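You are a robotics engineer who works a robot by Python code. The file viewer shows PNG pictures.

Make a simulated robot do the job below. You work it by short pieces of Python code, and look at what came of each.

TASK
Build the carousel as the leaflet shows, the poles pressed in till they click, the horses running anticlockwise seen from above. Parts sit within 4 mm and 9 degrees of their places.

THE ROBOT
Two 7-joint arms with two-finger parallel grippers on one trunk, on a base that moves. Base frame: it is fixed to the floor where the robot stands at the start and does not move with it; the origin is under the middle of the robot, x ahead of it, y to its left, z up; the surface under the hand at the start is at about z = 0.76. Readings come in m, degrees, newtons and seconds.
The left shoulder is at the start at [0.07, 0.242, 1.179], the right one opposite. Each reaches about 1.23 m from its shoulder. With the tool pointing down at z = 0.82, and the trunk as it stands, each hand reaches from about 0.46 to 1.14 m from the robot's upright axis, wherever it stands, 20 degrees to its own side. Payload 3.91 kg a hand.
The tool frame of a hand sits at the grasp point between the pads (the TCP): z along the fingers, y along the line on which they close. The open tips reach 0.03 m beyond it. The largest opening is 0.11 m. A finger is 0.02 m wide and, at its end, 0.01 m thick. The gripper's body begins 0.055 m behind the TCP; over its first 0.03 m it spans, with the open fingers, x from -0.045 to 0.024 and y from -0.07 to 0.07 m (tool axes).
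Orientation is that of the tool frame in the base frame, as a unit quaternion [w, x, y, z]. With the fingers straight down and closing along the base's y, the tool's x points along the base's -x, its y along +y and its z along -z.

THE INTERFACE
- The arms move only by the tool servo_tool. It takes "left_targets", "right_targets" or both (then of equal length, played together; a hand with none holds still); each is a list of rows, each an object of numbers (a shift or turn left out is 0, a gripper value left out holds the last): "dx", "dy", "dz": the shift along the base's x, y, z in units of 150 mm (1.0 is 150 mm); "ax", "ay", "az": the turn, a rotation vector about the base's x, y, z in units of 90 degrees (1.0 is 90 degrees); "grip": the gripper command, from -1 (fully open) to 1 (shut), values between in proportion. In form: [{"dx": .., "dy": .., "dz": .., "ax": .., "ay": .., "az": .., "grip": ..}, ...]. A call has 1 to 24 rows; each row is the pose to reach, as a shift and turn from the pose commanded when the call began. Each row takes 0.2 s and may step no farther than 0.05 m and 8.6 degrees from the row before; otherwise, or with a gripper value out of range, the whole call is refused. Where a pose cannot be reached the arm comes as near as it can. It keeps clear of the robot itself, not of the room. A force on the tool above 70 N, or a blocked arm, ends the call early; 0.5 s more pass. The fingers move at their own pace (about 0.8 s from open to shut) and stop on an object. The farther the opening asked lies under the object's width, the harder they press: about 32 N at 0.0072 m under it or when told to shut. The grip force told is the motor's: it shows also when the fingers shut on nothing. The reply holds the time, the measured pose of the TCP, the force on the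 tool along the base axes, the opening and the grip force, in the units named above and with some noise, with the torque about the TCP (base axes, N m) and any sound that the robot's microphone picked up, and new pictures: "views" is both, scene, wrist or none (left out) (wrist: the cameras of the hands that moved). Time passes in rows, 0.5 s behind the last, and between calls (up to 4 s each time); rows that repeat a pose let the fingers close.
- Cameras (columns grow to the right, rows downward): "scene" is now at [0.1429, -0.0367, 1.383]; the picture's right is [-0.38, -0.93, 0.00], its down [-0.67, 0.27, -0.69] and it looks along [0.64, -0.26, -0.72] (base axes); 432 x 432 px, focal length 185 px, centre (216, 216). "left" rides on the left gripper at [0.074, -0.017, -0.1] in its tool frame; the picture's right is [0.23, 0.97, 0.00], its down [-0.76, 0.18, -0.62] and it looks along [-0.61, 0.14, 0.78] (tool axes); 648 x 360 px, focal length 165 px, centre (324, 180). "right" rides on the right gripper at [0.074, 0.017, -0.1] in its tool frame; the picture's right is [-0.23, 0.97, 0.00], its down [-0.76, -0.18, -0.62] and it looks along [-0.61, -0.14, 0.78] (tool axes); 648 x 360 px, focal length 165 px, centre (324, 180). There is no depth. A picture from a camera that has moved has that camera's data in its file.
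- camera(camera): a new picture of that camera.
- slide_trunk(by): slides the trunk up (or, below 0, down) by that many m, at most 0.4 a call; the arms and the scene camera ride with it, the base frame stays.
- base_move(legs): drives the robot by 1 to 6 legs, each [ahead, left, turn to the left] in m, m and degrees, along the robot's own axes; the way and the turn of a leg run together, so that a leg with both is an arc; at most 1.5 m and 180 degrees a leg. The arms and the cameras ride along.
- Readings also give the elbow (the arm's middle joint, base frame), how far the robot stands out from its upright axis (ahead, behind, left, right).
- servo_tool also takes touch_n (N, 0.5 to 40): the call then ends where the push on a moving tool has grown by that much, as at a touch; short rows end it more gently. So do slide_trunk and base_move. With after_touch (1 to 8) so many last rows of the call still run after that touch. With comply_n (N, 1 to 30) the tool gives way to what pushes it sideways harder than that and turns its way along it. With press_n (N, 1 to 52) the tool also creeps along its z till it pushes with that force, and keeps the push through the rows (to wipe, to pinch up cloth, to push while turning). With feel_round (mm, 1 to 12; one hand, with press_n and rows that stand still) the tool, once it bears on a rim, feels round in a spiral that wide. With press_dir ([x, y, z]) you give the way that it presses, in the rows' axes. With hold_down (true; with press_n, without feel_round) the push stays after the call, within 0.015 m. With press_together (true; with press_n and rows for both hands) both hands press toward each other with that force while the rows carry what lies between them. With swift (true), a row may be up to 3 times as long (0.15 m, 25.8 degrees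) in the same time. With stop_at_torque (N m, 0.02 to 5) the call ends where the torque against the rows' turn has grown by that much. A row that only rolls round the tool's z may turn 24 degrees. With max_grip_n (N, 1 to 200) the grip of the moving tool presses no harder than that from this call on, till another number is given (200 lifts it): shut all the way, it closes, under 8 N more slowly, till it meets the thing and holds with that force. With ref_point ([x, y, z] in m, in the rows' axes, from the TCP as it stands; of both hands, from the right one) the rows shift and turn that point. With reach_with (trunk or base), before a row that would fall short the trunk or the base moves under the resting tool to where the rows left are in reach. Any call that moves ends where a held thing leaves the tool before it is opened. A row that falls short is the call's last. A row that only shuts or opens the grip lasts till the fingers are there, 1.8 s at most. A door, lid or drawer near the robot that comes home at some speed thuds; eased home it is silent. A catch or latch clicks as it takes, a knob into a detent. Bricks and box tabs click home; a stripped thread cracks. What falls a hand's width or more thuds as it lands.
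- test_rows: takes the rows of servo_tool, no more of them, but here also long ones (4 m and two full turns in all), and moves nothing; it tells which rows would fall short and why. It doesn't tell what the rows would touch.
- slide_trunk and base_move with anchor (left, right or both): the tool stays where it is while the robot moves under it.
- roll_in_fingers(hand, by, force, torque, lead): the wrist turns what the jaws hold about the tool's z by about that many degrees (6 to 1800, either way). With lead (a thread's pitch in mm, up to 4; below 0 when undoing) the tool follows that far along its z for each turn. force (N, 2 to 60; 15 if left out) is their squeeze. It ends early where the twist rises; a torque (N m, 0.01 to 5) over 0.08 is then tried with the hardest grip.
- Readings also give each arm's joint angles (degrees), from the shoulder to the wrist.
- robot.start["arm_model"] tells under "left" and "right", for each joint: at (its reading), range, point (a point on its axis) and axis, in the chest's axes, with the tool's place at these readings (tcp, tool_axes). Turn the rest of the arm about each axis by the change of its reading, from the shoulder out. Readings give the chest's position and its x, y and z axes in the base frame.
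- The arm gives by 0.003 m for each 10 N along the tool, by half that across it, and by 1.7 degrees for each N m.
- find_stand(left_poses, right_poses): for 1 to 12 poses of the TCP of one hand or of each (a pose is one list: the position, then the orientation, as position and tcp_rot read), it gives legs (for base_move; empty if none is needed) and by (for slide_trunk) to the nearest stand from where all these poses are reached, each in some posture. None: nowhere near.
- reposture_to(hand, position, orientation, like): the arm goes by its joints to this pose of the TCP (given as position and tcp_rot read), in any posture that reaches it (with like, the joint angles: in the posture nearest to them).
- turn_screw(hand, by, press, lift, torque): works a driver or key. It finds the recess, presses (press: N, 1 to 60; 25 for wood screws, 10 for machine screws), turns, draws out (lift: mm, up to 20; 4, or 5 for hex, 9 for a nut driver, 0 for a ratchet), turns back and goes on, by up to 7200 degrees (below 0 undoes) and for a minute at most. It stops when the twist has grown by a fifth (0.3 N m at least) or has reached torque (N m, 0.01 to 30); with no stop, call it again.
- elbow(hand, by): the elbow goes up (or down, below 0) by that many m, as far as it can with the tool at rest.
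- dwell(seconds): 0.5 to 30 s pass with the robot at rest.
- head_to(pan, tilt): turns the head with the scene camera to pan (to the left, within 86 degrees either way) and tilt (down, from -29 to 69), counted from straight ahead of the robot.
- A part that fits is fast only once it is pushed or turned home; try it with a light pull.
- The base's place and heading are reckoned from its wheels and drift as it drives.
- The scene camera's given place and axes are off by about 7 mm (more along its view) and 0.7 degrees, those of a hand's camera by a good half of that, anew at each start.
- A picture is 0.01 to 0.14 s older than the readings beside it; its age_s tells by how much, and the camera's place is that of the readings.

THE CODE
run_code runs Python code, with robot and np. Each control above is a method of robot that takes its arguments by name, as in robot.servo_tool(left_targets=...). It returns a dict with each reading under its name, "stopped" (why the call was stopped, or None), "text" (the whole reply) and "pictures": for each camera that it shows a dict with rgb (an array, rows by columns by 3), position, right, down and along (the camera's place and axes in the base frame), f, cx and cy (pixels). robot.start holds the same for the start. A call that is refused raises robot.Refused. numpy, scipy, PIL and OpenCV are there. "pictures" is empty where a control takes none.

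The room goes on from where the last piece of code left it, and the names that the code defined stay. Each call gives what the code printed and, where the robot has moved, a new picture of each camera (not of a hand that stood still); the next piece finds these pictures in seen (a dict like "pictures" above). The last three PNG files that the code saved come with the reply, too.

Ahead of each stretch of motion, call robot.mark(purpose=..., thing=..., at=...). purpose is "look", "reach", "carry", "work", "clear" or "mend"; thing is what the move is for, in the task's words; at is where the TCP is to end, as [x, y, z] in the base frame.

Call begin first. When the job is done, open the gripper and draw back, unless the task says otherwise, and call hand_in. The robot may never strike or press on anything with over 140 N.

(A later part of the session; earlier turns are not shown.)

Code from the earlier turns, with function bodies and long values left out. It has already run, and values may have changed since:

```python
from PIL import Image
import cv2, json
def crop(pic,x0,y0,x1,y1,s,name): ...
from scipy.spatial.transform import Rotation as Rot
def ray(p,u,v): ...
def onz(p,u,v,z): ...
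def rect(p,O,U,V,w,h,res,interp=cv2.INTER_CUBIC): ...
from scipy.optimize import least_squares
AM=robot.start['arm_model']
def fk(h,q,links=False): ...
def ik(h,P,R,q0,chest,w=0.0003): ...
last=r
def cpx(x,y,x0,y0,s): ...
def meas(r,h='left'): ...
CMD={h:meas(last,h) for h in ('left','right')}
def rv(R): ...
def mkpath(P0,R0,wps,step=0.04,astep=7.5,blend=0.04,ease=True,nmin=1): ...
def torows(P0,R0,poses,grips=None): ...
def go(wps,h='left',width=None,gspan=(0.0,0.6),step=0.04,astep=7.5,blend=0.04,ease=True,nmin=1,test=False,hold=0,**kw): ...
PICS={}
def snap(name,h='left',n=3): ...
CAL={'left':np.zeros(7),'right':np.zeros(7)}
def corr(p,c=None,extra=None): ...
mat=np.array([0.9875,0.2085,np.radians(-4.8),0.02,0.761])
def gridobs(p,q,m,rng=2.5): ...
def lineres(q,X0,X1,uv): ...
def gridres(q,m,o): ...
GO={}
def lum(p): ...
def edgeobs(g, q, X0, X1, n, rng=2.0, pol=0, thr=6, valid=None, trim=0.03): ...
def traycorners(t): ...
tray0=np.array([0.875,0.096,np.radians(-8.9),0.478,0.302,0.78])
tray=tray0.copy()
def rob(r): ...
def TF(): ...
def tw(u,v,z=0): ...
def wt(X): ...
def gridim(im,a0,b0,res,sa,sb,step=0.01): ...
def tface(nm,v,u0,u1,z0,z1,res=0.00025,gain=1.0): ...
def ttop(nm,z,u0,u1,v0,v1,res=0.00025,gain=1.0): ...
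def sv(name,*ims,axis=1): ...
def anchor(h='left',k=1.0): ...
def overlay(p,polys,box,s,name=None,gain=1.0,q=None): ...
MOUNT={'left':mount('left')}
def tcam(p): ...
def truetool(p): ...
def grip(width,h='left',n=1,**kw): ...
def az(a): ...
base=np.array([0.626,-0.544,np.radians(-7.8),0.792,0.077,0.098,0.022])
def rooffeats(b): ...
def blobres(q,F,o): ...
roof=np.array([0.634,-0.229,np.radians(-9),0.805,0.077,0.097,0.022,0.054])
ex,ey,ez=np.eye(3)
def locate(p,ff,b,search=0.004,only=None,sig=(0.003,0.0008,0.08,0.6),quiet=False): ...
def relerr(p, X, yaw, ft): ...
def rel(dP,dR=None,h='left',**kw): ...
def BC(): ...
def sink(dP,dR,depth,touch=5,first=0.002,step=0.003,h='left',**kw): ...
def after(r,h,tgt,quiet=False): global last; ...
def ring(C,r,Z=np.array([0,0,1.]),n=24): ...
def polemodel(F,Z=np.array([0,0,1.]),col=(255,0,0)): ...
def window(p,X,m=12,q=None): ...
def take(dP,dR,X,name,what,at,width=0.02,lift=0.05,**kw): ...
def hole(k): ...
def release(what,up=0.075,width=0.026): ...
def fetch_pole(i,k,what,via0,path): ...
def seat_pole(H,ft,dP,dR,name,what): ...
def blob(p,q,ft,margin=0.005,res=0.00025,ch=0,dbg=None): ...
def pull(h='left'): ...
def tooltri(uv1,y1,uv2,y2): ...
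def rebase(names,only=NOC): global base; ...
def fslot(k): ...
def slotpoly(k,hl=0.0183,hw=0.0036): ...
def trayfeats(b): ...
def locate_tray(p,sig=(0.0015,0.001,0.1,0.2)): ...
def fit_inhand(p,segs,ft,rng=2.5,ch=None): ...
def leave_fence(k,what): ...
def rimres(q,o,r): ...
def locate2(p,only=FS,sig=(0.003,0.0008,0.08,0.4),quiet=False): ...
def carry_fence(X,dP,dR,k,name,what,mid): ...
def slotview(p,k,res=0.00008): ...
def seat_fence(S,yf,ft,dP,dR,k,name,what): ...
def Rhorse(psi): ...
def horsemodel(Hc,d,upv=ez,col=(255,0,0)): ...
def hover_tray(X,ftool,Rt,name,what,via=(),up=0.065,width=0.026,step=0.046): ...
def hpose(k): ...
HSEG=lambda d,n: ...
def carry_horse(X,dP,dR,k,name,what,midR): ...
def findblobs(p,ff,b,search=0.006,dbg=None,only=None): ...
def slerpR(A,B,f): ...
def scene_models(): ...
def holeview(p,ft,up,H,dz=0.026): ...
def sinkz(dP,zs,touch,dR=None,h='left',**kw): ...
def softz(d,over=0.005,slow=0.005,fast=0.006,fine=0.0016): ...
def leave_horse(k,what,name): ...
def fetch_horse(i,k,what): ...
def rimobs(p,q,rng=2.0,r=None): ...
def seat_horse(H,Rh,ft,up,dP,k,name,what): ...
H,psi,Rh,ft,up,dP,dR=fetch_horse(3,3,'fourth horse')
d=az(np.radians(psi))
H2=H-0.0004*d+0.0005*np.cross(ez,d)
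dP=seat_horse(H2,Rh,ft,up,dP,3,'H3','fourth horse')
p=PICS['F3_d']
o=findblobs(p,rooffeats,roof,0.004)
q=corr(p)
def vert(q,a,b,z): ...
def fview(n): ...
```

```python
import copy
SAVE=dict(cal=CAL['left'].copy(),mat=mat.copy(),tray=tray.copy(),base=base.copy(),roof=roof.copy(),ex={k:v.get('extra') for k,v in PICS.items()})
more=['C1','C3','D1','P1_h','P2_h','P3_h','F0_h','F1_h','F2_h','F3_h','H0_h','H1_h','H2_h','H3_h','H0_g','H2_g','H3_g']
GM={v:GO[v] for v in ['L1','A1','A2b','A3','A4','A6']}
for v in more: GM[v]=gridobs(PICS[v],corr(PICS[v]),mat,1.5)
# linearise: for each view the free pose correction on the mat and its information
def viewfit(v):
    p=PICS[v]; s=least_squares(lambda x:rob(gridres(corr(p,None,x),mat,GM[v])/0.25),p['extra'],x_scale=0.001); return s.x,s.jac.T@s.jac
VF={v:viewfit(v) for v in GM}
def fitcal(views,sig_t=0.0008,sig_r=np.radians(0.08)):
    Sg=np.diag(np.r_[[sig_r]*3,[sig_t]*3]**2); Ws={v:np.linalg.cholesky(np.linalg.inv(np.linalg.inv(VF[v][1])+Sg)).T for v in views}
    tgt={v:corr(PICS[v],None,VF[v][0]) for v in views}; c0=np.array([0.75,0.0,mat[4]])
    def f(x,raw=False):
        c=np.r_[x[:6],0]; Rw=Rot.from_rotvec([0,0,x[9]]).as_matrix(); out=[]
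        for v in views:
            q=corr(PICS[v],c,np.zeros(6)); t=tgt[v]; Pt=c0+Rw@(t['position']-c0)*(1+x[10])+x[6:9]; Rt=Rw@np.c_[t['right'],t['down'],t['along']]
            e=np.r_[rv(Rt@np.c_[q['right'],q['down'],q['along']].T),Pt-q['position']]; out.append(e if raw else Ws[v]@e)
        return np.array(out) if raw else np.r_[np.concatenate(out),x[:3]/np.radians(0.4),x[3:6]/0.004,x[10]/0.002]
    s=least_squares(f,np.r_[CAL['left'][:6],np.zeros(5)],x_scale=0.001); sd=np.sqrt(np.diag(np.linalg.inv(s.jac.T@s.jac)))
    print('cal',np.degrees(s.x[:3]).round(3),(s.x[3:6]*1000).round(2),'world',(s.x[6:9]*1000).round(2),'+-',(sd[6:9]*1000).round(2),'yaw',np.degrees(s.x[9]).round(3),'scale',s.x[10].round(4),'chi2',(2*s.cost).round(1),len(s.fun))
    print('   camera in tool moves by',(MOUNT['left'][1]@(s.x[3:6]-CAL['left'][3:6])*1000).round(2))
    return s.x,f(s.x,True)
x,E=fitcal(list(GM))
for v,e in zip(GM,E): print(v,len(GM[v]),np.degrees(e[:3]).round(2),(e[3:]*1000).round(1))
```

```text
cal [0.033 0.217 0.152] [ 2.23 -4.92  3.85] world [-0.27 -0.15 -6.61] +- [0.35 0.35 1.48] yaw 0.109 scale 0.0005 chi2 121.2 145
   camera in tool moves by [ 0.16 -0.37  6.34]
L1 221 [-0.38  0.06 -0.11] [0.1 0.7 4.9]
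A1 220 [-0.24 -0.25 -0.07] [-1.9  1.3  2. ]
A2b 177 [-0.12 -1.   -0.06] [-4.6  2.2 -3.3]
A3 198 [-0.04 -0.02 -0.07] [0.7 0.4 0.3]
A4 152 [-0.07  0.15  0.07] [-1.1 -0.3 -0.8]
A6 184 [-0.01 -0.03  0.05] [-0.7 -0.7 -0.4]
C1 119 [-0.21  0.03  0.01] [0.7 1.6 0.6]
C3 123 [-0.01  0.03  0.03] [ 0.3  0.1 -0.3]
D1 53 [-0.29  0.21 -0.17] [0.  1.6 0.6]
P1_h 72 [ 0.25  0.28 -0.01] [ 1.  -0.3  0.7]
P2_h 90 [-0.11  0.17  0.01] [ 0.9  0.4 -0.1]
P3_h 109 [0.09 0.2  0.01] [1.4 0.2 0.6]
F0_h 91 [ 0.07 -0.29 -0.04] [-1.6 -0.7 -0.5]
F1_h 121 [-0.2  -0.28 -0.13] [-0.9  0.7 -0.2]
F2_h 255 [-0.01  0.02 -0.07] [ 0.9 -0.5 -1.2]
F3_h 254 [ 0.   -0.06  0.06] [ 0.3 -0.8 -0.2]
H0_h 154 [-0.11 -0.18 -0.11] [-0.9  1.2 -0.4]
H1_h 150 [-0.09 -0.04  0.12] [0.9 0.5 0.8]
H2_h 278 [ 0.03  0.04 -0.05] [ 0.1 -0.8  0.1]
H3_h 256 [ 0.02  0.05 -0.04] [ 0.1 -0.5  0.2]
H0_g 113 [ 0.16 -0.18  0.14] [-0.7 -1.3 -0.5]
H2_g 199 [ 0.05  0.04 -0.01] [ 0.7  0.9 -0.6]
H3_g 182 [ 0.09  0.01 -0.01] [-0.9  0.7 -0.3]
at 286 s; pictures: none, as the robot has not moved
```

```python
DZ=0.0063
CAL['left']=CAL['left'].copy(); CAL['left'][3:6]+=MOUNT['left'][1].T@np.array([0,0,DZ])
mat[4]-=DZ; tray[5]-=DZ; tray0[5]-=DZ; base[3]-=DZ; roof[3]-=DZ
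for n in ['H0_b','H0_d','H0_e','H1_b','H1_d','H1_e','H2_b','H2_d','H2_e','H3_b','H3_d','H3_e']: locate2(PICS[n],only=[])
def Rlevel(a):
    z=az(np.radians(a)); y=ez; return np.c_[np.cross(y,z),y,z]
aR=np.degrees(roof[2]); RR=Rlevel(aR); dR_=az(roof[2])
RC=np.array([roof[0],roof[1],roof[3]-0.0035])
GR=RC-dR_*0.117; print('grasp',GR,wt(GR))
PRE=GR-dR_*0.055+[0,0,0.0015]
P0,R0=CMD['left']; print('turn',np.degrees(np.linalg.norm(rv(RR@R0.T))))
wps=[((0.62,-0.43,1.05),slerpR(R0,RR,0.3)),((0.49,-0.26,0.97),slerpR(R0,RR,0.75)),(PRE+[-0.005,0,0.07],RR),(PRE,None)]
print(go(wps,test=True))
T=BC()+[0,0,0.15]-az(base[2])*0.117
print(go(wps+[(GR,None),(GR+[0,0,0.19],None),(T+[0,0,0.04],Rlevel(np.degrees(base[2]))),(T,None)],test=True))
ch=np.array(last['chest position']); q=np.array(last['left_joint angles'])
poses,_=mkpath(P0,R0,wps+[(GR,None),(GR+[0,0,0.19],None),(T+[0,0,0.04],Rlevel(np.degrees(base[2]))),(T,None)],0.046,8.2)
for i,(P,R) in enumerate(poses):
    q,e,a=ik('left',P,R,q,ch)
    if i%3==0: L=fk('left',q,True)[2]+ch; print(i,P.round(2),q.round(0),round(e,4),'elbow',L[3].round(2),'wrist',L[5].round(2))
```

```text
locate2 [] rms None rim 38 0.09 dr 0.05 rot [ 0.02 -0.01  0.02] t [ 1.8  0.3 -0.2]
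locate2 [] rms None rim 32 0.06 dr -0.05 rot [ 0.   -0.    0.01] t [1.2 0.2 0.2]
locate2 [] rms None rim 39 0.08 dr -0.02 rot [ 0.01 -0.    0.05] t [ 2.3 -0.4  0. ]
locate2 [] rms None rim 25 0.16 dr -0.01 rot [0.01 0.01 0.02] t [0.5 0.7 0. ]
locate2 [] rms None rim 16 0.06 dr -0.03 rot [ 0.01 -0.01  0.03] t [1.1 0.2 0.1]
locate2 [] rms None rim 26 0.11 dr 0.05 rot [ 0.   -0.01  0.04] t [ 1.3  0.3 -0.1]
locate2 [] rms None rim 22 0.08 dr -0.04 rot [-0.01 -0.01 -0.04] t [ 1.2 -1.   0.1]
locate2 [] rms None rim 19 0.09 dr -0.07 rot [0.01 0.01 0.  ] t [-0.5 -0.2  0.2]
locate2 [] rms None rim 33 0.12 dr 0.06 rot [-0.  0. -0.] t [ 0.1 -0.1 -0.1]
locate2 [] rms None rim 29 0.11 dr 0.12 rot [-0.01 -0.01  0.  ] t [ 0.4 -1.  -0.3]
locate2 [] rms None rim 26 0.11 dr -0.05 rot [-0.   -0.    0.03] t [-0.2 -1.6  0.1]
locate2 [] rms None rim 37 0.11 dr -0.02 rot [ 0.   -0.01 -0.02] t [0.6 0.1 0. ]
grasp [ 0.51606999 -0.20784393  0.79549385] [0.35956979 0.31148009 0.01731341]
turn 160.15037022604133
left hand would fall short: row 9 (row 9: joint 3, 4 at its end (1 is at the shoulder); short by 0.031 m and 10.0 degrees; another posture of the arm reaches the last pose; with reach_with the robot looks for a place from which the rows are in reach)
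left hand would fall short: row 8, 9 (row 8: joint 4 at its end (1 is at the shoulder); short by 0.015 m and 5.0 degrees; another posture of the arm reaches the last pose; with reach_with the robot looks for a place from which the rows are in reach)
0 [ 0.7  -0.57  1.01] [ 84.  22. -93.  96.  96. -83. 108.] 0.0 elbow [ 0.56 -0.08  1.24] wrist [ 0.73 -0.55  1.2 ]
3 [ 0.65 -0.49  1.03] [  90.   27. -100.  108.   85.  -90.  101.] 0.0 elbow [ 0.54 -0.04  1.3 ] wrist [ 0.65 -0.52  1.22]
6 [ 0.61 -0.42  1.04] [  96.   31. -108.  122.   72.  -96.   94.] 0.0 elbow [ 0.52 -0.    1.35] wrist [ 0.56 -0.48  1.22]
9 [ 0.57 -0.36  1.02] [ 100.   32. -120.  133.   51. -100.   89.] 0.0 elbow [0.51 0.01 1.36] wrist [ 0.46 -0.44  1.16]
12 [ 0.52 -0.3   0.99] [ 102.   31. -138.  142.   26. -106.   85.] 0.0 elbow [0.51 0.01 1.38] wrist [ 0.38 -0.37  1.09]
15 [ 0.49 -0.25  0.96] [  91.   42. -146.  143.  -15. -112.   61.] 0.0049 elbow [0.46 0.1  1.28] wrist [ 0.31 -0.29  1.  ]
18 [ 0.47 -0.21  0.89] [  78.   56. -146.  136.  -52.  -97.   40.] 0.0 elbow [0.35 0.19 1.21] wrist [ 0.28 -0.21  0.91]
21 [ 0.47 -0.2   0.8 ] [  70.   54. -145.  123.  -62.  -93.   42.] 0.0 elbow [0.35 0.17 1.16] wrist [ 0.29 -0.17  0.8 ]
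24 [ 0.52 -0.21  0.89] [  80.   59. -144.  130.  -57.  -86.   38.] 0.0 elbow [0.33 0.2  1.22] wrist [ 0.33 -0.18  0.89]
27 [ 0.52 -0.25  0.98] [  86.   60. -141.  140.  -49.  -86.   30.] 0.0 elbow [0.33 0.2  1.25] wrist [ 0.33 -0.22  0.98]
30 [ 0.51 -0.38  0.98] [  77.   40. -131.  138.  -40. -102.   22.] 0.0 elbow [0.46 0.08 1.19] wrist [ 0.32 -0.36  0.98]
33 [ 0.51 -0.52  0.97] [  71.   24. -122.  132.  -34. -111.   16.] 0.0 elbow [ 0.52 -0.06  1.12] wrist [ 0.32 -0.49  0.97]
at 286 s; pictures: scene
```

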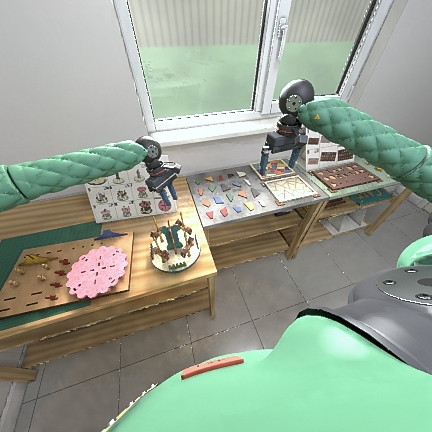

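```python
def testwps(wps,h='left',start=None):
    P0,R0=CMD[h]; Rs=R0; poses=[]
    for P,R in wps:
        Rs=Rs if R is None else R; poses.append((np.array(P,float),Rs))
    return robot.test_rows(**{h+'_targets':torows(P0,R0,poses)})['text']
RB=Rlevel(np.degrees(base[2]))
A=[((0.67,-0.38,1.03),slerpR(R0,RR,0.45)),((0.62,-0.23,0.95),slerpR(R0,RR,0.9)),((0.50,-0.205,0.885),RR),(PRE+[0,0,0.04],None),(PRE,None)]
B=[(GR,None),(GR+[0,0,0.05],None),((0.56,-0.29,0.97),None),(T+[0.01,0.05,0.04],RB),(T+[0,0,0.035],None),(T,None)]
print(testwps(A)); print(testwps(A+B))
def margins(q):
    rg=np.array(AM['left']['range']); return np.minimum(q-rg[:,0],rg[:,1]-q)
def ikm(P,R,q0,ch,wm=1.0):
    rg=np.array(AM['left']['range']); mid=rg.mean(1); hw=(rg[:,1]-rg[:,0])/2; P=np.array(P)-ch
    def f(q):
        p,r=fk('left',q); return np.r_[(p-P)*100,rv(r@R.T)*20,0.004*(q-q0),0.12*wm*((q-mid)/hw)**3]
    s=least_squares(f,np.clip(q0,rg[:,0]+1.1,rg[:,1]-1.1),bounds=(rg[:,0]+1,rg[:,1]-1)); return s.x,np.linalg.norm(fk('left',s.x)[0]-P)
for back in (0,0.12):
    print('back',back); q=np.array(last['left_joint angles']); c2=ch-[back,0,0]
    poses,_=mkpath(P0,R0,A+B,0.046,8.2)
    for i,(P,R) in enumerate(poses):
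        q,e=ikm(P,R,q,c2)
        if i%3==0 or i==len(poses)-1: L=fk('left',q,True)[2]+c2; print(i,P.round(2),q.round(0),round(e,4),'elbow',L[3].round(2),'wrist',L[5].round(2))
```

```text
every row is in reach
every row is in reach
back 0
0 [ 0.7  -0.57  1.01] [ 84.  22. -93.  95.  96. -82. 107.] 0.0 elbow [ 0.56 -0.08  1.24] wrist [ 0.74 -0.55  1.2 ]
3 [ 0.69 -0.5   1.02] [  91.   25. -102.  103.   86.  -88.   97.] 0.0 elbow [ 0.55 -0.06  1.3 ] wrist [ 0.69 -0.53  1.21]
6 [ 0.68 -0.43  1.03] [  98.   27. -111.  112.   72.  -90.   89.] 0.0 elbow [ 0.54 -0.03  1.36] wrist [ 0.63 -0.5   1.2 ]
9 [ 0.67 -0.37  1.02] [ 102.   31. -121.  122.   53.  -93.   81.] 0.0 elbow [ 0.52 -0.    1.39] wrist [ 0.56 -0.45  1.16]
12 [ 0.65 -0.32  1.  ] [ 101.   34. -131.  129.   26.  -96.   72.] 0.0 elbow [0.5  0.03 1.37] wrist [ 0.5  -0.39  1.09]
15 [ 0.63 -0.27  0.97] [  95.   43. -137.  131.   -7.  -95.   55.] 0.0 elbow [0.45 0.1  1.31] wrist [ 0.45 -0.3   1.02]
18 [ 0.58 -0.22  0.93] [  82.   58. -134.  131.  -40.  -84.   39.] 0.0 elbow [0.35 0.19 1.23] wrist [ 0.39 -0.22  0.94]
21 [ 0.47 -0.2   0.85] [  60.   65. -127.  129.  -65.  -81.   34.] 0.0 elbow [0.25 0.23 1.15] wrist [ 0.29 -0.17  0.85]
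24 [ 0.52 -0.21  0.82] [  50.   63. -114.  123.  -65.  -75.   34.] 0.0 elbow [0.25 0.22 1.11] wrist [ 0.33 -0.18  0.82]
27 [ 0.55 -0.27  0.93] [  51.   63. -103.  133.  -53.  -72.   20.] 0.0 elbow [0.25 0.22 1.12] wrist [ 0.36 -0.24  0.93]
30 [ 0.54 -0.38  0.97] [ 47.  50. -95. 136. -47. -81.   6.] 0.0 elbow [0.32 0.14 1.05] wrist [ 0.35 -0.35  0.97]
33 [ 0.51 -0.51  0.97] [ 39.  33. -90. 132. -50. -89.  -7.] 0.0 elbow [0.35 0.01 0.93] wrist [ 0.32 -0.49  0.97]
35 [ 0.51 -0.53  0.93] [ 34.  31. -88. 128. -54. -86.  -7.] 0.0 elbow [ 0.32 -0.01  0.9 ] wrist [ 0.32 -0.51  0.93]
back 0.12
0 [ 0.7  -0.57  1.01] [ 84.  16. -92.  75.  97. -85.  94.] 0.0 elbow [ 0.45 -0.14  1.24] wrist [ 0.74 -0.55  1.2 ]
3 [ 0.69 -0.5   1.02] [  90.   20. -101.   85.   86.  -87.   84.] 0.0 elbow [ 0.44 -0.1   1.3 ] wrist [ 0.69 -0.53  1.21]
6 [ 0.68 -0.43  1.03] [  95.   24. -109.   96.   72.  -88.   76.] 0.0 elbow [ 0.43 -0.06  1.34] wrist [ 0.63 -0.5   1.2 ]
9 [ 0.67 -0.37  1.02] [  99.   29. -117.  107.   52.  -87.   69.] 0.0 elbow [ 0.41 -0.02  1.36] wrist [ 0.56 -0.45  1.16]
12 [ 0.65 -0.32  1.  ] [  97.   35. -124.  114.   26.  -87.   61.] 0.0 elbow [0.38 0.03 1.34] wrist [ 0.5  -0.39  1.09]
15 [ 0.63 -0.27  0.97] [  91.   44. -127.  118.   -4.  -83.   49.] 0.0 elbow [0.34 0.1  1.29] wrist [ 0.45 -0.3   1.02]
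18 [ 0.58 -0.22  0.93] [  81.   55. -125.  119.  -34.  -74.   39.] 0.0 elbow [0.25 0.17 1.23] wrist [ 0.39 -0.22  0.94]
21 [ 0.47 -0.2   0.85] [  64.   62. -120.  121.  -57.  -72.   37.] 0.0 elbow [0.17 0.21 1.16] wrist [ 0.29 -0.17  0.85]
24 [ 0.52 -0.21  0.82] [  56.   59. -110.  113.  -58.  -67.   37.] 0.0 elbow [0.17 0.19 1.12] wrist [ 0.33 -0.18  0.82]
27 [ 0.55 -0.27  0.93] [  59.   59. -101.  122.  -46.  -65.   23.] 0.0 elbow [0.19 0.19 1.13] wrist [ 0.36 -0.24  0.93]
30 [ 0.54 -0.38  0.97] [ 56.  48. -95. 125. -39. -74.  11.] 0.0 elbow [0.25 0.12 1.08] wrist [ 0.35 -0.35  0.97]
33 [ 0.51 -0.51  0.97] [ 50.  33. -91. 122. -40. -83.   1.] 0.0 elbow [0.29 0.01 1.  ] wrist [ 0.32 -0.49  0.97]
35 [ 0.51 -0.53  0.93] [ 46.  31. -89. 118. -44. -81.   1.] 0.0 elbow [ 0.27 -0.01  0.96] wrist [ 0.32 -0.51  0.93]
at 286 s; pictures: scene
```

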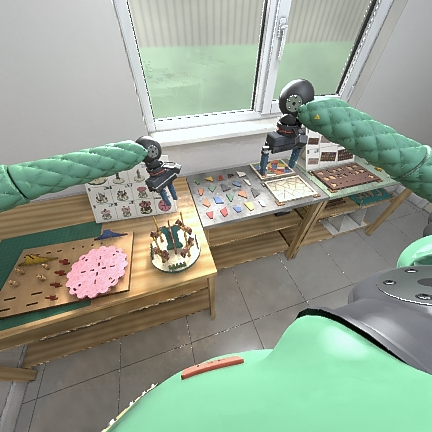

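```python
robot.mark(purpose='reach',thing='roof',at=GR.tolist()); anchor(k=0.5)
PRE=GR-dR_*0.058+[0,0,0.003]
A=[((0.67,-0.38,1.03),slerpR(R0,RR,0.45)),((0.62,-0.23,0.95),slerpR(R0,RR,0.9)),((0.50,-0.205,0.885),RR),(PRE+[-0.003,0,0.04],None),(PRE,None)]
go(A,step=0.046,astep=8.4,blend=0.04,width=0.014,hold=1); print(last['left_elbow'],last['chest position'])
p=snap('R1')
def roofmodel(C,a,upv=ez,t=0.0068,holes=True):
    d=az(a) if np.isscalar(a) else a; n=np.cross(upv,d); out=[]
    th=np.radians(np.arange(0,360.1,1.5)); k=np.round(th/(np.pi/8))*(np.pi/8); dl=th-k
    disc=0.0152**2-(0.1005*np.sin(dl))**2; rr=np.maximum(np.where(disc>0,0.1005*np.cos(dl)+np.sqrt(np.abs(disc)),0),0.1045)
    X=C+rr[:,None]*(np.cos(th)[:,None]*d+np.sin(th)[:,None]*n)
    out=[(X+upv*t/2,(255,0,0)),(X-upv*t/2,(0,0,255))]
    if holes:
        for kk in range(4):
            b=np.pi/4+kk*np.pi/2; out.append((ring(C-upv*t/2+0.0778*(np.cos(b)*d+np.sin(b)*n),0.0052,upv+1e-6),(0,255,255)))
    return out
def traymodel():
    C=traycorners(tray); return [(np.r_[C,C[:1]],(0,255,0)),(np.r_[C,C[:1]]-[0,0,0.0177],(0,160,0))]
sv('a.png',overlay(p,roofmodel(RC,roof[2])+traymodel(),(270,20,380,230),6),overlay(p,[],(270,20,380,230),6))
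```

```text
t289.9 l P[ 0.648  -0.3125  0.9964] err[0.3 0.5 2.1] ang[-0.17  0.4  -0.24] F[0.5, -0.1, -0.1] M[0.02, -0.01, -0.01] w0.0151 g0.1 q[ 102   35 -131  130   24  -96   71]  
t292.7 l P[ 0.4577 -0.1964  0.8009] err[-1.1  2.2  2.4] ang[0.02 0.23 0.3 ] F[-0.7, -0.4, 0.3] M[0.02, -0.02, 0.02] w0.0140 g0.0 q[  55   63 -126  125  -69  -83   36]  
[0.2542, 0.2189, 1.1249] [-0.0197, -0.4918, 1.2974]
at 293 s; pictures: scene, left, a.png
```

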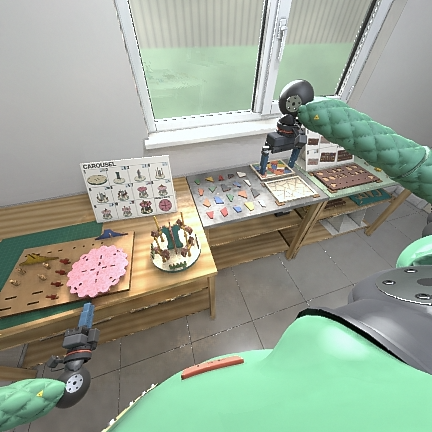

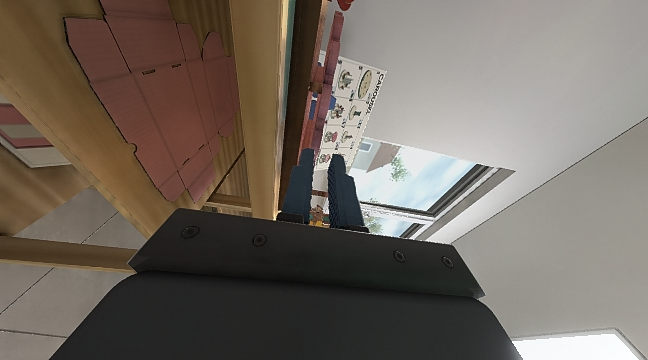

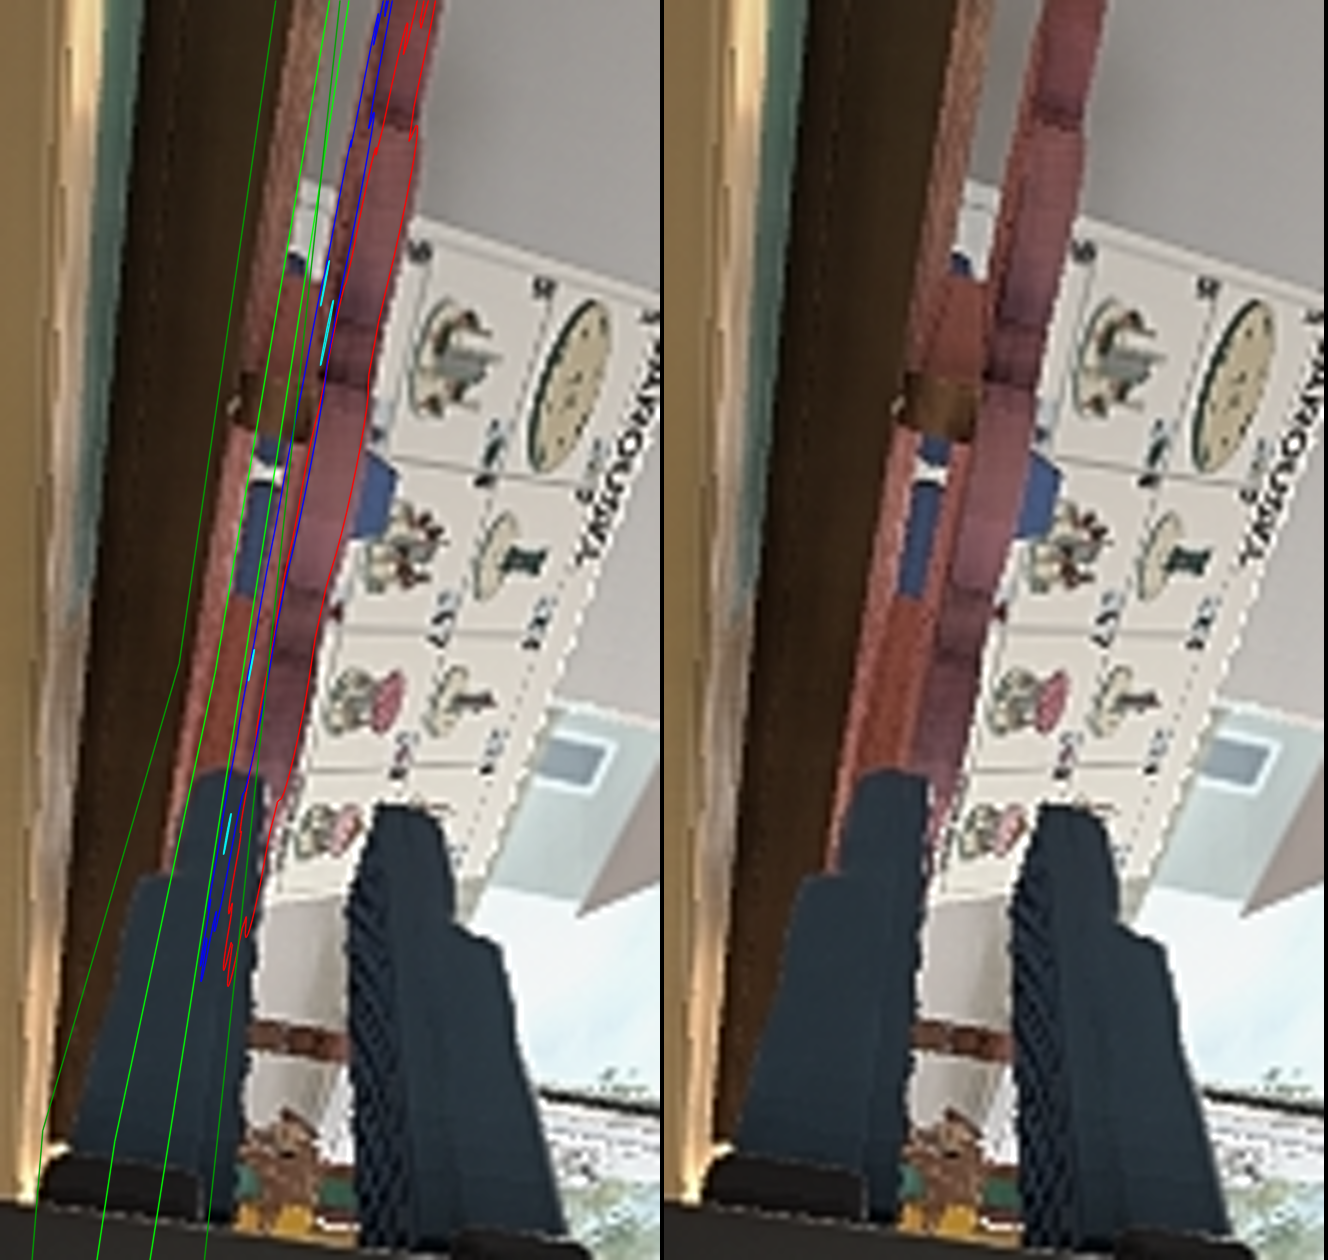

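```python
def roofsegs(C,a,upv=ez,t=0.0068):
    m=roofmodel(C,a,upv,t,False); return m[0][0],m[1][0]
def fit_level(p):
    g=lum(p); x=np.zeros(6); sg=np.r_[np.radians([0.15,0.15,0.15]),0.002,0.002,0.003]
    top,bot=roofsegs(RC,roof[2]); O,U,V=TF()
    segs=[(tw(0.22,tray[4],0),tw(0.345,tray[4],0),10)]
    segs+=[(top[i],top[i+3],1) for i in range(93,121,3)]
    for rng in (2.5,1.2):
        q=corr(p,None,x); obs=[(a,b,edgeobs(g,q,a,b,n,rng,0,4,trim=0)) for a,b,n in segs]
        def f(x):
            q=corr(p,None,x); return np.r_[np.concatenate([rob(lineres(q,a+(b-a)*o[:,:1],a+(b-a)*o[:,1:2],o[:,2:4])/0.25) for a,b,o in obs if len(o)]),x/sg]
        x=least_squares(f,x,x_scale=0.001).x
    p['extra']=x; print('level fit',[len(o) for a,b,o in obs],'rms',np.sqrt((f(x)**2).mean()).round(2),np.degrees(x[:3]).round(2),(x[3:]*1000).round(1))
    P,R=truetool(p); w=p['w']
    print('  lower finger tip (u,v,h): inner',(wt(P+R@[0,-w/2,0.032])*1000).round(1),'outer',(wt(P+R@[0,-w/2-0.0108,0.028])*1000).round(1),' upper inner',(wt(P+R@[0,w/2,0.032])*1000).round(1))
fit_level(p)
sv('a.png',tface('R1',tray[4],0.24,0.40,-0.022,0.035,res=0.0001,gain=1.8),tface('R1',0.3095,0.24,0.40,-0.022,0.035,res=0.0001,gain=1.8),axis=0)
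dP,dR=relerr(p,RC+[0,0,0.0014],RR,[0,0,0.117])
```

```text
level fit [6, 1, 1, 1, 1, 1, 1, 1, 1, 1, 1] rms 0.64 [0.07 0.02 0.01] [ 1.5  0.3 -0.9]
  lower finger tip (u,v,h): inner [358.2 337.   15.3] outer [358.2 341.    4.5]  upper inner [358.2 336.9  29.3]
  point off [-56.5  10.8   3.4] turn needed [-0.01 -0.17 -0.18]
at 293 s; pictures: a.png
```

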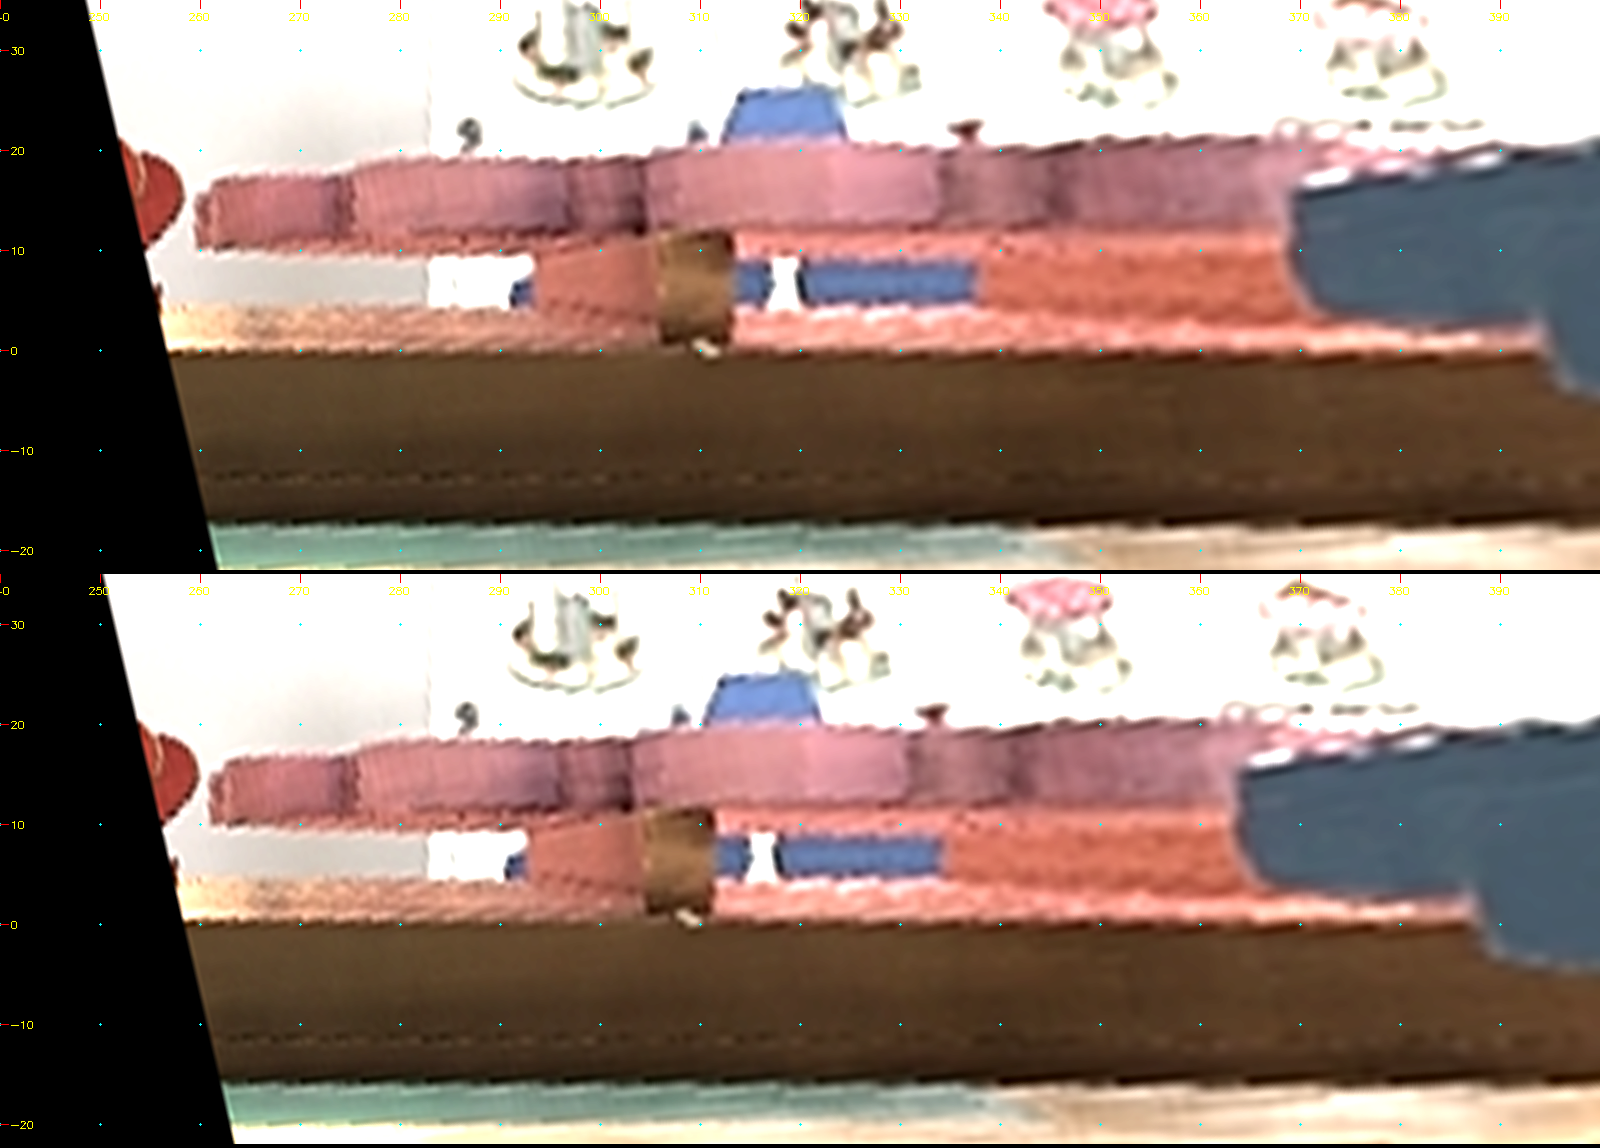

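```python
TR=0.008; RC=np.array([roof[0],roof[1],tray[5]+0.0165])
def roofsegs(C,a,upv=ez,t=TR):
    m=roofmodel(C,a,upv,t,False); return m[0][0],m[1][0]
fit_level(p)
def tipgoal(p,v,h): return relerr(p,tw(0.3595,v,h),RR,[0,-p['w']/2,0.032])
dP,dR=tipgoal(p,0.306,0.0098)
P,R=CMD['left']
go([(P+dP-dR_*0.018,dR@R),(P+dP,None)],step=0.008,blend=0.005,hold=1); p=snap('R2'); fit_level(p)
sv('a.png',tface('R2',tray[4],0.24,0.40,-0.022,0.035,res=0.0001,gain=1.8),tface('R2',0.3095,0.24,0.40,-0.022,0.035,res=0.0001,gain=1.8),axis=0)
```

```text
level fit [6, 1, 1, 1, 1, 1, 1, 1, 1, 1, 1] rms 0.7 [0.08 0.03 0.01] [ 2.6 -0.2 -0.9]
  lower finger tip (u,v,h): inner [358.5 335.7  15.2] outer [358.5 339.8   4.4]  upper inner [358.5 335.7  29.2]
  point off [-29.2   5.7   5.4] turn needed [-0.02 -0.17 -0.18]
t294.1 l P[ 0.487  -0.2036  0.7957] err[-1.   0.7  2.7] ang[0.04 0.4  0.48] F[0.3, -0.5, 0.3] M[-0.01, 0.02, 0.0] w0.0140 g0.0 q[  52   62 -120  122  -67  -80   36]  
level fit [6, 1, 1, 1, 1, 1, 1, 1, 1, 1, 1] rms 0.66 [ 0.06 -0.    0.03] [ 3.8  0.1 -0.3]
  lower finger tip (u,v,h): inner [358.7 306.    9.5] outer [358.8 310.   -1.3]  upper inner [358.7 306.   23.5]
at 294 s; pictures: scene, left, a.png
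```

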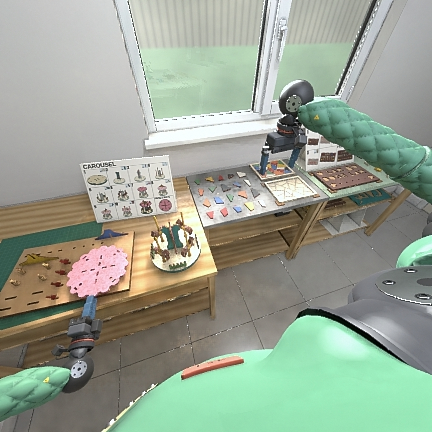

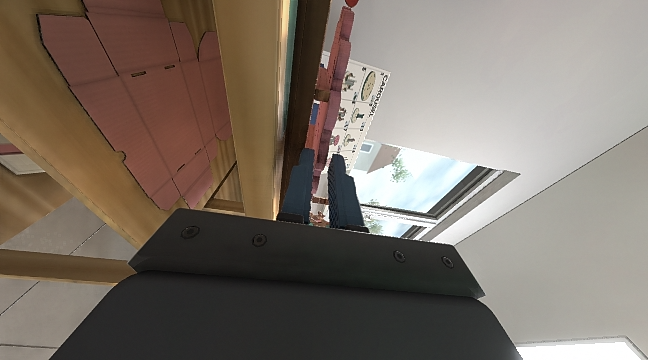

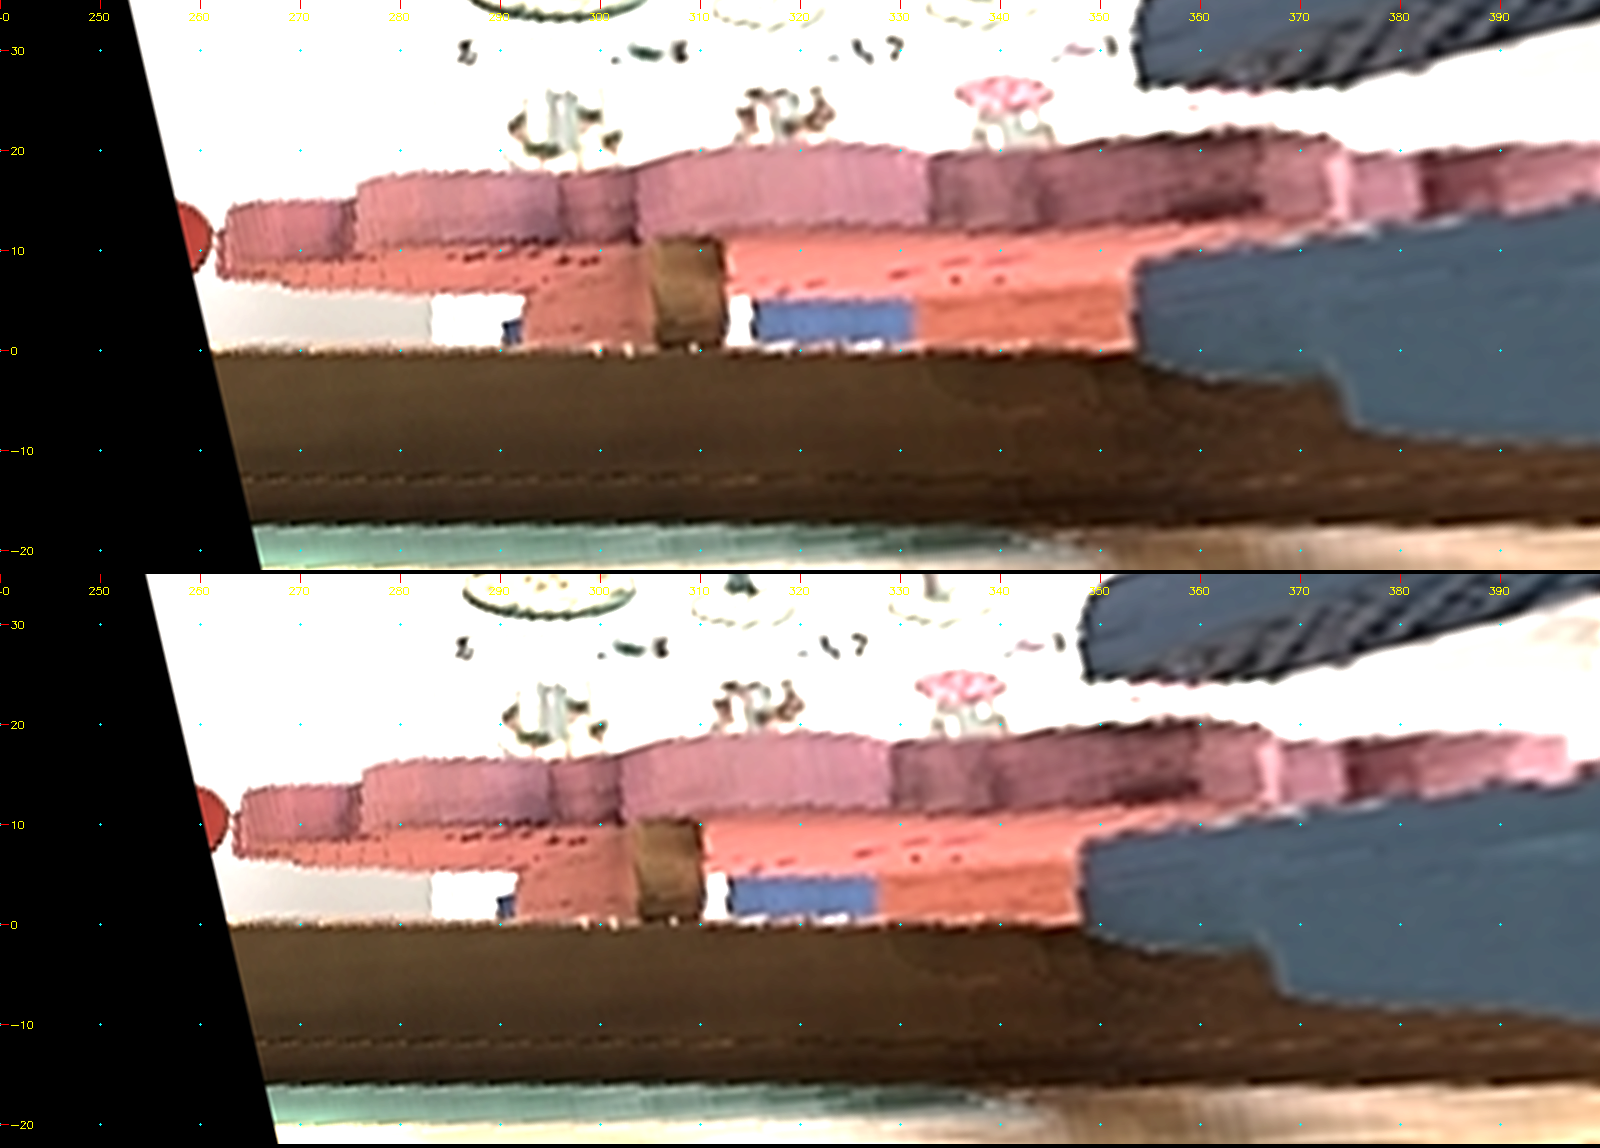

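```python
import inspect
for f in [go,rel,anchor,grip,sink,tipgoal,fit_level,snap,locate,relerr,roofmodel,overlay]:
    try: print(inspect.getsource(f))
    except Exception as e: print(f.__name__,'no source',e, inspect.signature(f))
print(CMD['left'], meas())
print(roof, base, tray)
sv('a',p['rgb'] if isinstance(p,dict) and 'rgb' in p else None)
```

```text
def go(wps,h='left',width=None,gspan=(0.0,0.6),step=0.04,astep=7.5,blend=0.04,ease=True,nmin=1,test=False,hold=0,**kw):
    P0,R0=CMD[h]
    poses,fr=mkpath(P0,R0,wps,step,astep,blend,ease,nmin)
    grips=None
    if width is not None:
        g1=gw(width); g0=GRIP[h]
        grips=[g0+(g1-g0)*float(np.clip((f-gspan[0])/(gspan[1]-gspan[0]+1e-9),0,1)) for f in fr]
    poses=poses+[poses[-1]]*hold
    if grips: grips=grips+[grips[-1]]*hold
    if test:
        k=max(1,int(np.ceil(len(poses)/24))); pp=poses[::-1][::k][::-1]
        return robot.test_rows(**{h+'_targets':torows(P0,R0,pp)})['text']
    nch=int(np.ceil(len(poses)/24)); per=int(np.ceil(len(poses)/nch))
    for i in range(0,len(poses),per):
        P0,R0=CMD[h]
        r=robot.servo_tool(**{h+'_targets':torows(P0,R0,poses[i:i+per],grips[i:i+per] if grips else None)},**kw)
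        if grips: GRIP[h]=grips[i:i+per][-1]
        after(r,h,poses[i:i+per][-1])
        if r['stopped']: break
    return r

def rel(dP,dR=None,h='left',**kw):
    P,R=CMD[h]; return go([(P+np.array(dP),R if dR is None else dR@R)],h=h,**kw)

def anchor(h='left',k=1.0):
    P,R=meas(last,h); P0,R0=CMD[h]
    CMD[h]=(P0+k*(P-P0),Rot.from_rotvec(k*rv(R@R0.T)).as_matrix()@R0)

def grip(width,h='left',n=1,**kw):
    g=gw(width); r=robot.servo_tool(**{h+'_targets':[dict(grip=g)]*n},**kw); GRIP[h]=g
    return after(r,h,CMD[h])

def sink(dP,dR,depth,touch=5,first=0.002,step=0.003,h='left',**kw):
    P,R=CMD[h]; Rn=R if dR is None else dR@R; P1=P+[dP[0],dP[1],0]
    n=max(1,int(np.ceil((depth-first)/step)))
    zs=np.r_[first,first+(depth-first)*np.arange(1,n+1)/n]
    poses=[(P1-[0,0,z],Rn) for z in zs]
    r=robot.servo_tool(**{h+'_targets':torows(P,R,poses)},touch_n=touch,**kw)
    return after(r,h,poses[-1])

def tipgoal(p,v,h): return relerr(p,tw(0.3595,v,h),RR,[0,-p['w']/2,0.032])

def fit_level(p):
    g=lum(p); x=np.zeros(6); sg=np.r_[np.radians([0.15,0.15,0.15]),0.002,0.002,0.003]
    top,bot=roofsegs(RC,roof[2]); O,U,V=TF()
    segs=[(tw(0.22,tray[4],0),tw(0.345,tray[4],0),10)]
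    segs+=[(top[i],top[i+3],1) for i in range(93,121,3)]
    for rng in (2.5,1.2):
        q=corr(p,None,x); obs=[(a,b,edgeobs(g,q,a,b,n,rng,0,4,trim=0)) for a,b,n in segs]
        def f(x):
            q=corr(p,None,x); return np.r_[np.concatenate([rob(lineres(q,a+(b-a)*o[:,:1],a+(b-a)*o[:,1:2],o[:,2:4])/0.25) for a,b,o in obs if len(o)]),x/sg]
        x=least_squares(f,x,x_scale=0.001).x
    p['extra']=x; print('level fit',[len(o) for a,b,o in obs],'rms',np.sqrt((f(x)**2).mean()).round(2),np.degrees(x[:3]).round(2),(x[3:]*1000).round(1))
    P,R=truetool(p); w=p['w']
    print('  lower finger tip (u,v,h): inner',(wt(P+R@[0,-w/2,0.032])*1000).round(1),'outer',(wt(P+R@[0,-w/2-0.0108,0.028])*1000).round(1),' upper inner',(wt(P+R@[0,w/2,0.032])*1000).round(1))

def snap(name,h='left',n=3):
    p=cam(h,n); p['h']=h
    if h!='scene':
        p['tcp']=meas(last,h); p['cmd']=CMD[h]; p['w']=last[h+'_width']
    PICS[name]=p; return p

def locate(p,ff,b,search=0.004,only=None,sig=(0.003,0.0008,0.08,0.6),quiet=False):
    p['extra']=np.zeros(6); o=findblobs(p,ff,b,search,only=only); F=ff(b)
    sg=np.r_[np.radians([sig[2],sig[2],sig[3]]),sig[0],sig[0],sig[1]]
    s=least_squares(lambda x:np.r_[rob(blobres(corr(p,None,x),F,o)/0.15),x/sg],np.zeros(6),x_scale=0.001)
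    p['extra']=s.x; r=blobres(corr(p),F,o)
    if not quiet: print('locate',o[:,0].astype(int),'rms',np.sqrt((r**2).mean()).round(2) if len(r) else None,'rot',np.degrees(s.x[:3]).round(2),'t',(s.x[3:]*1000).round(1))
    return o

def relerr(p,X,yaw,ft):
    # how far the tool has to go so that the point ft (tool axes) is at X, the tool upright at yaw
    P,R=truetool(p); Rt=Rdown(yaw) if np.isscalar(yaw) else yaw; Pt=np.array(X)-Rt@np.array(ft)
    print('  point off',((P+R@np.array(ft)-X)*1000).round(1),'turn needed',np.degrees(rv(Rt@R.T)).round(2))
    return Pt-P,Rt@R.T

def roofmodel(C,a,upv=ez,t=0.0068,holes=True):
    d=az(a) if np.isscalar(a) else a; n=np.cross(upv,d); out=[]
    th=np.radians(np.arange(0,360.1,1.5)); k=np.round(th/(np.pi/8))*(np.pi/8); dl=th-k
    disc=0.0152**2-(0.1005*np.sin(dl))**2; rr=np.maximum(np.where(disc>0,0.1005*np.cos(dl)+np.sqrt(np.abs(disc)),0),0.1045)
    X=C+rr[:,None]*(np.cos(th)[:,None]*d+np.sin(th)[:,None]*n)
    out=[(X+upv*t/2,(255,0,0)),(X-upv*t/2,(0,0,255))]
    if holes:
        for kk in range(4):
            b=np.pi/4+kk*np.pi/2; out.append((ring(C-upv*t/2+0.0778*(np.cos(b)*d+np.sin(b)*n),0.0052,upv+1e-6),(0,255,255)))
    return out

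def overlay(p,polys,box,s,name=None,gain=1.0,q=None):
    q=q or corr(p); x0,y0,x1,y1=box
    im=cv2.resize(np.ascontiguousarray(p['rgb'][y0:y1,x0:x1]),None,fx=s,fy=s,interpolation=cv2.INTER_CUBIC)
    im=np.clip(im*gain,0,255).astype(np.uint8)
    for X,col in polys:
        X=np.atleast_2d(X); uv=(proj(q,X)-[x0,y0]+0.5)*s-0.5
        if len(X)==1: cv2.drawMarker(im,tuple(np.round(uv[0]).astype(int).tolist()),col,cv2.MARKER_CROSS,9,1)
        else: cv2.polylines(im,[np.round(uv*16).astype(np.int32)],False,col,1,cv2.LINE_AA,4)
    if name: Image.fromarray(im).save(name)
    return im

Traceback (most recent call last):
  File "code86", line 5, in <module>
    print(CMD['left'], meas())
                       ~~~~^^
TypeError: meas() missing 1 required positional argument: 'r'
at 294 s; pictures: none, as the robot has not moved
```

```python
print(CMD['left'], meas(last))
print(roof, base, tray)
p=PICS['R2']
Image.fromarray(cv2.resize(p['rgb'],None,fx=2,fy=2,interpolation=cv2.INTER_CUBIC)).save('a.png')
print(tipgoal(p,0.278,0.0111))
```

```text
(array([ 0.48798426, -0.20426147,  0.79296061]), array([[ 1.61864684e-01, -3.01815911e-03,  9.86808347e-01],
       [ 9.86812950e-01,  3.30871522e-04, -1.61864427e-01],
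       [ 1.62025816e-04,  9.99995391e-01,  3.03191491e-03]])) (array([ 0.487 , -0.2036,  0.7957]), array([[ 1.53546906e-01,  3.98823132e-03,  9.88133312e-01],
       [ 9.88141312e-01, -3.08017865e-04, -1.53546906e-01],
       [-3.08017865e-04,  9.99992000e-01, -3.98823132e-03]]))
[ 0.63158673 -0.22641497 -0.15940094  0.79899385  0.07778224  0.09682859
  0.02205672  0.05468174] [ 0.62332573 -0.54374248 -0.12221072  0.77968583  0.07775756  0.09976697
  0.02209046] [ 0.88090866  0.09744778 -0.16016708  0.47799999  0.29938046  0.77818043]
  point off [-27.5   5.2  -1.6] turn needed [ 0.07 -0.21 -0.2 ]
(array([ 0.02751146, -0.00513608,  0.00153836]), array([[ 0.99998687,  0.00356189, -0.00368461],
       [-0.0035666 ,  0.99999283, -0.00127267],
       [ 0.00368005,  0.0012858 ,  0.9999924 ]]))
at 294 s; pictures: a.png
```

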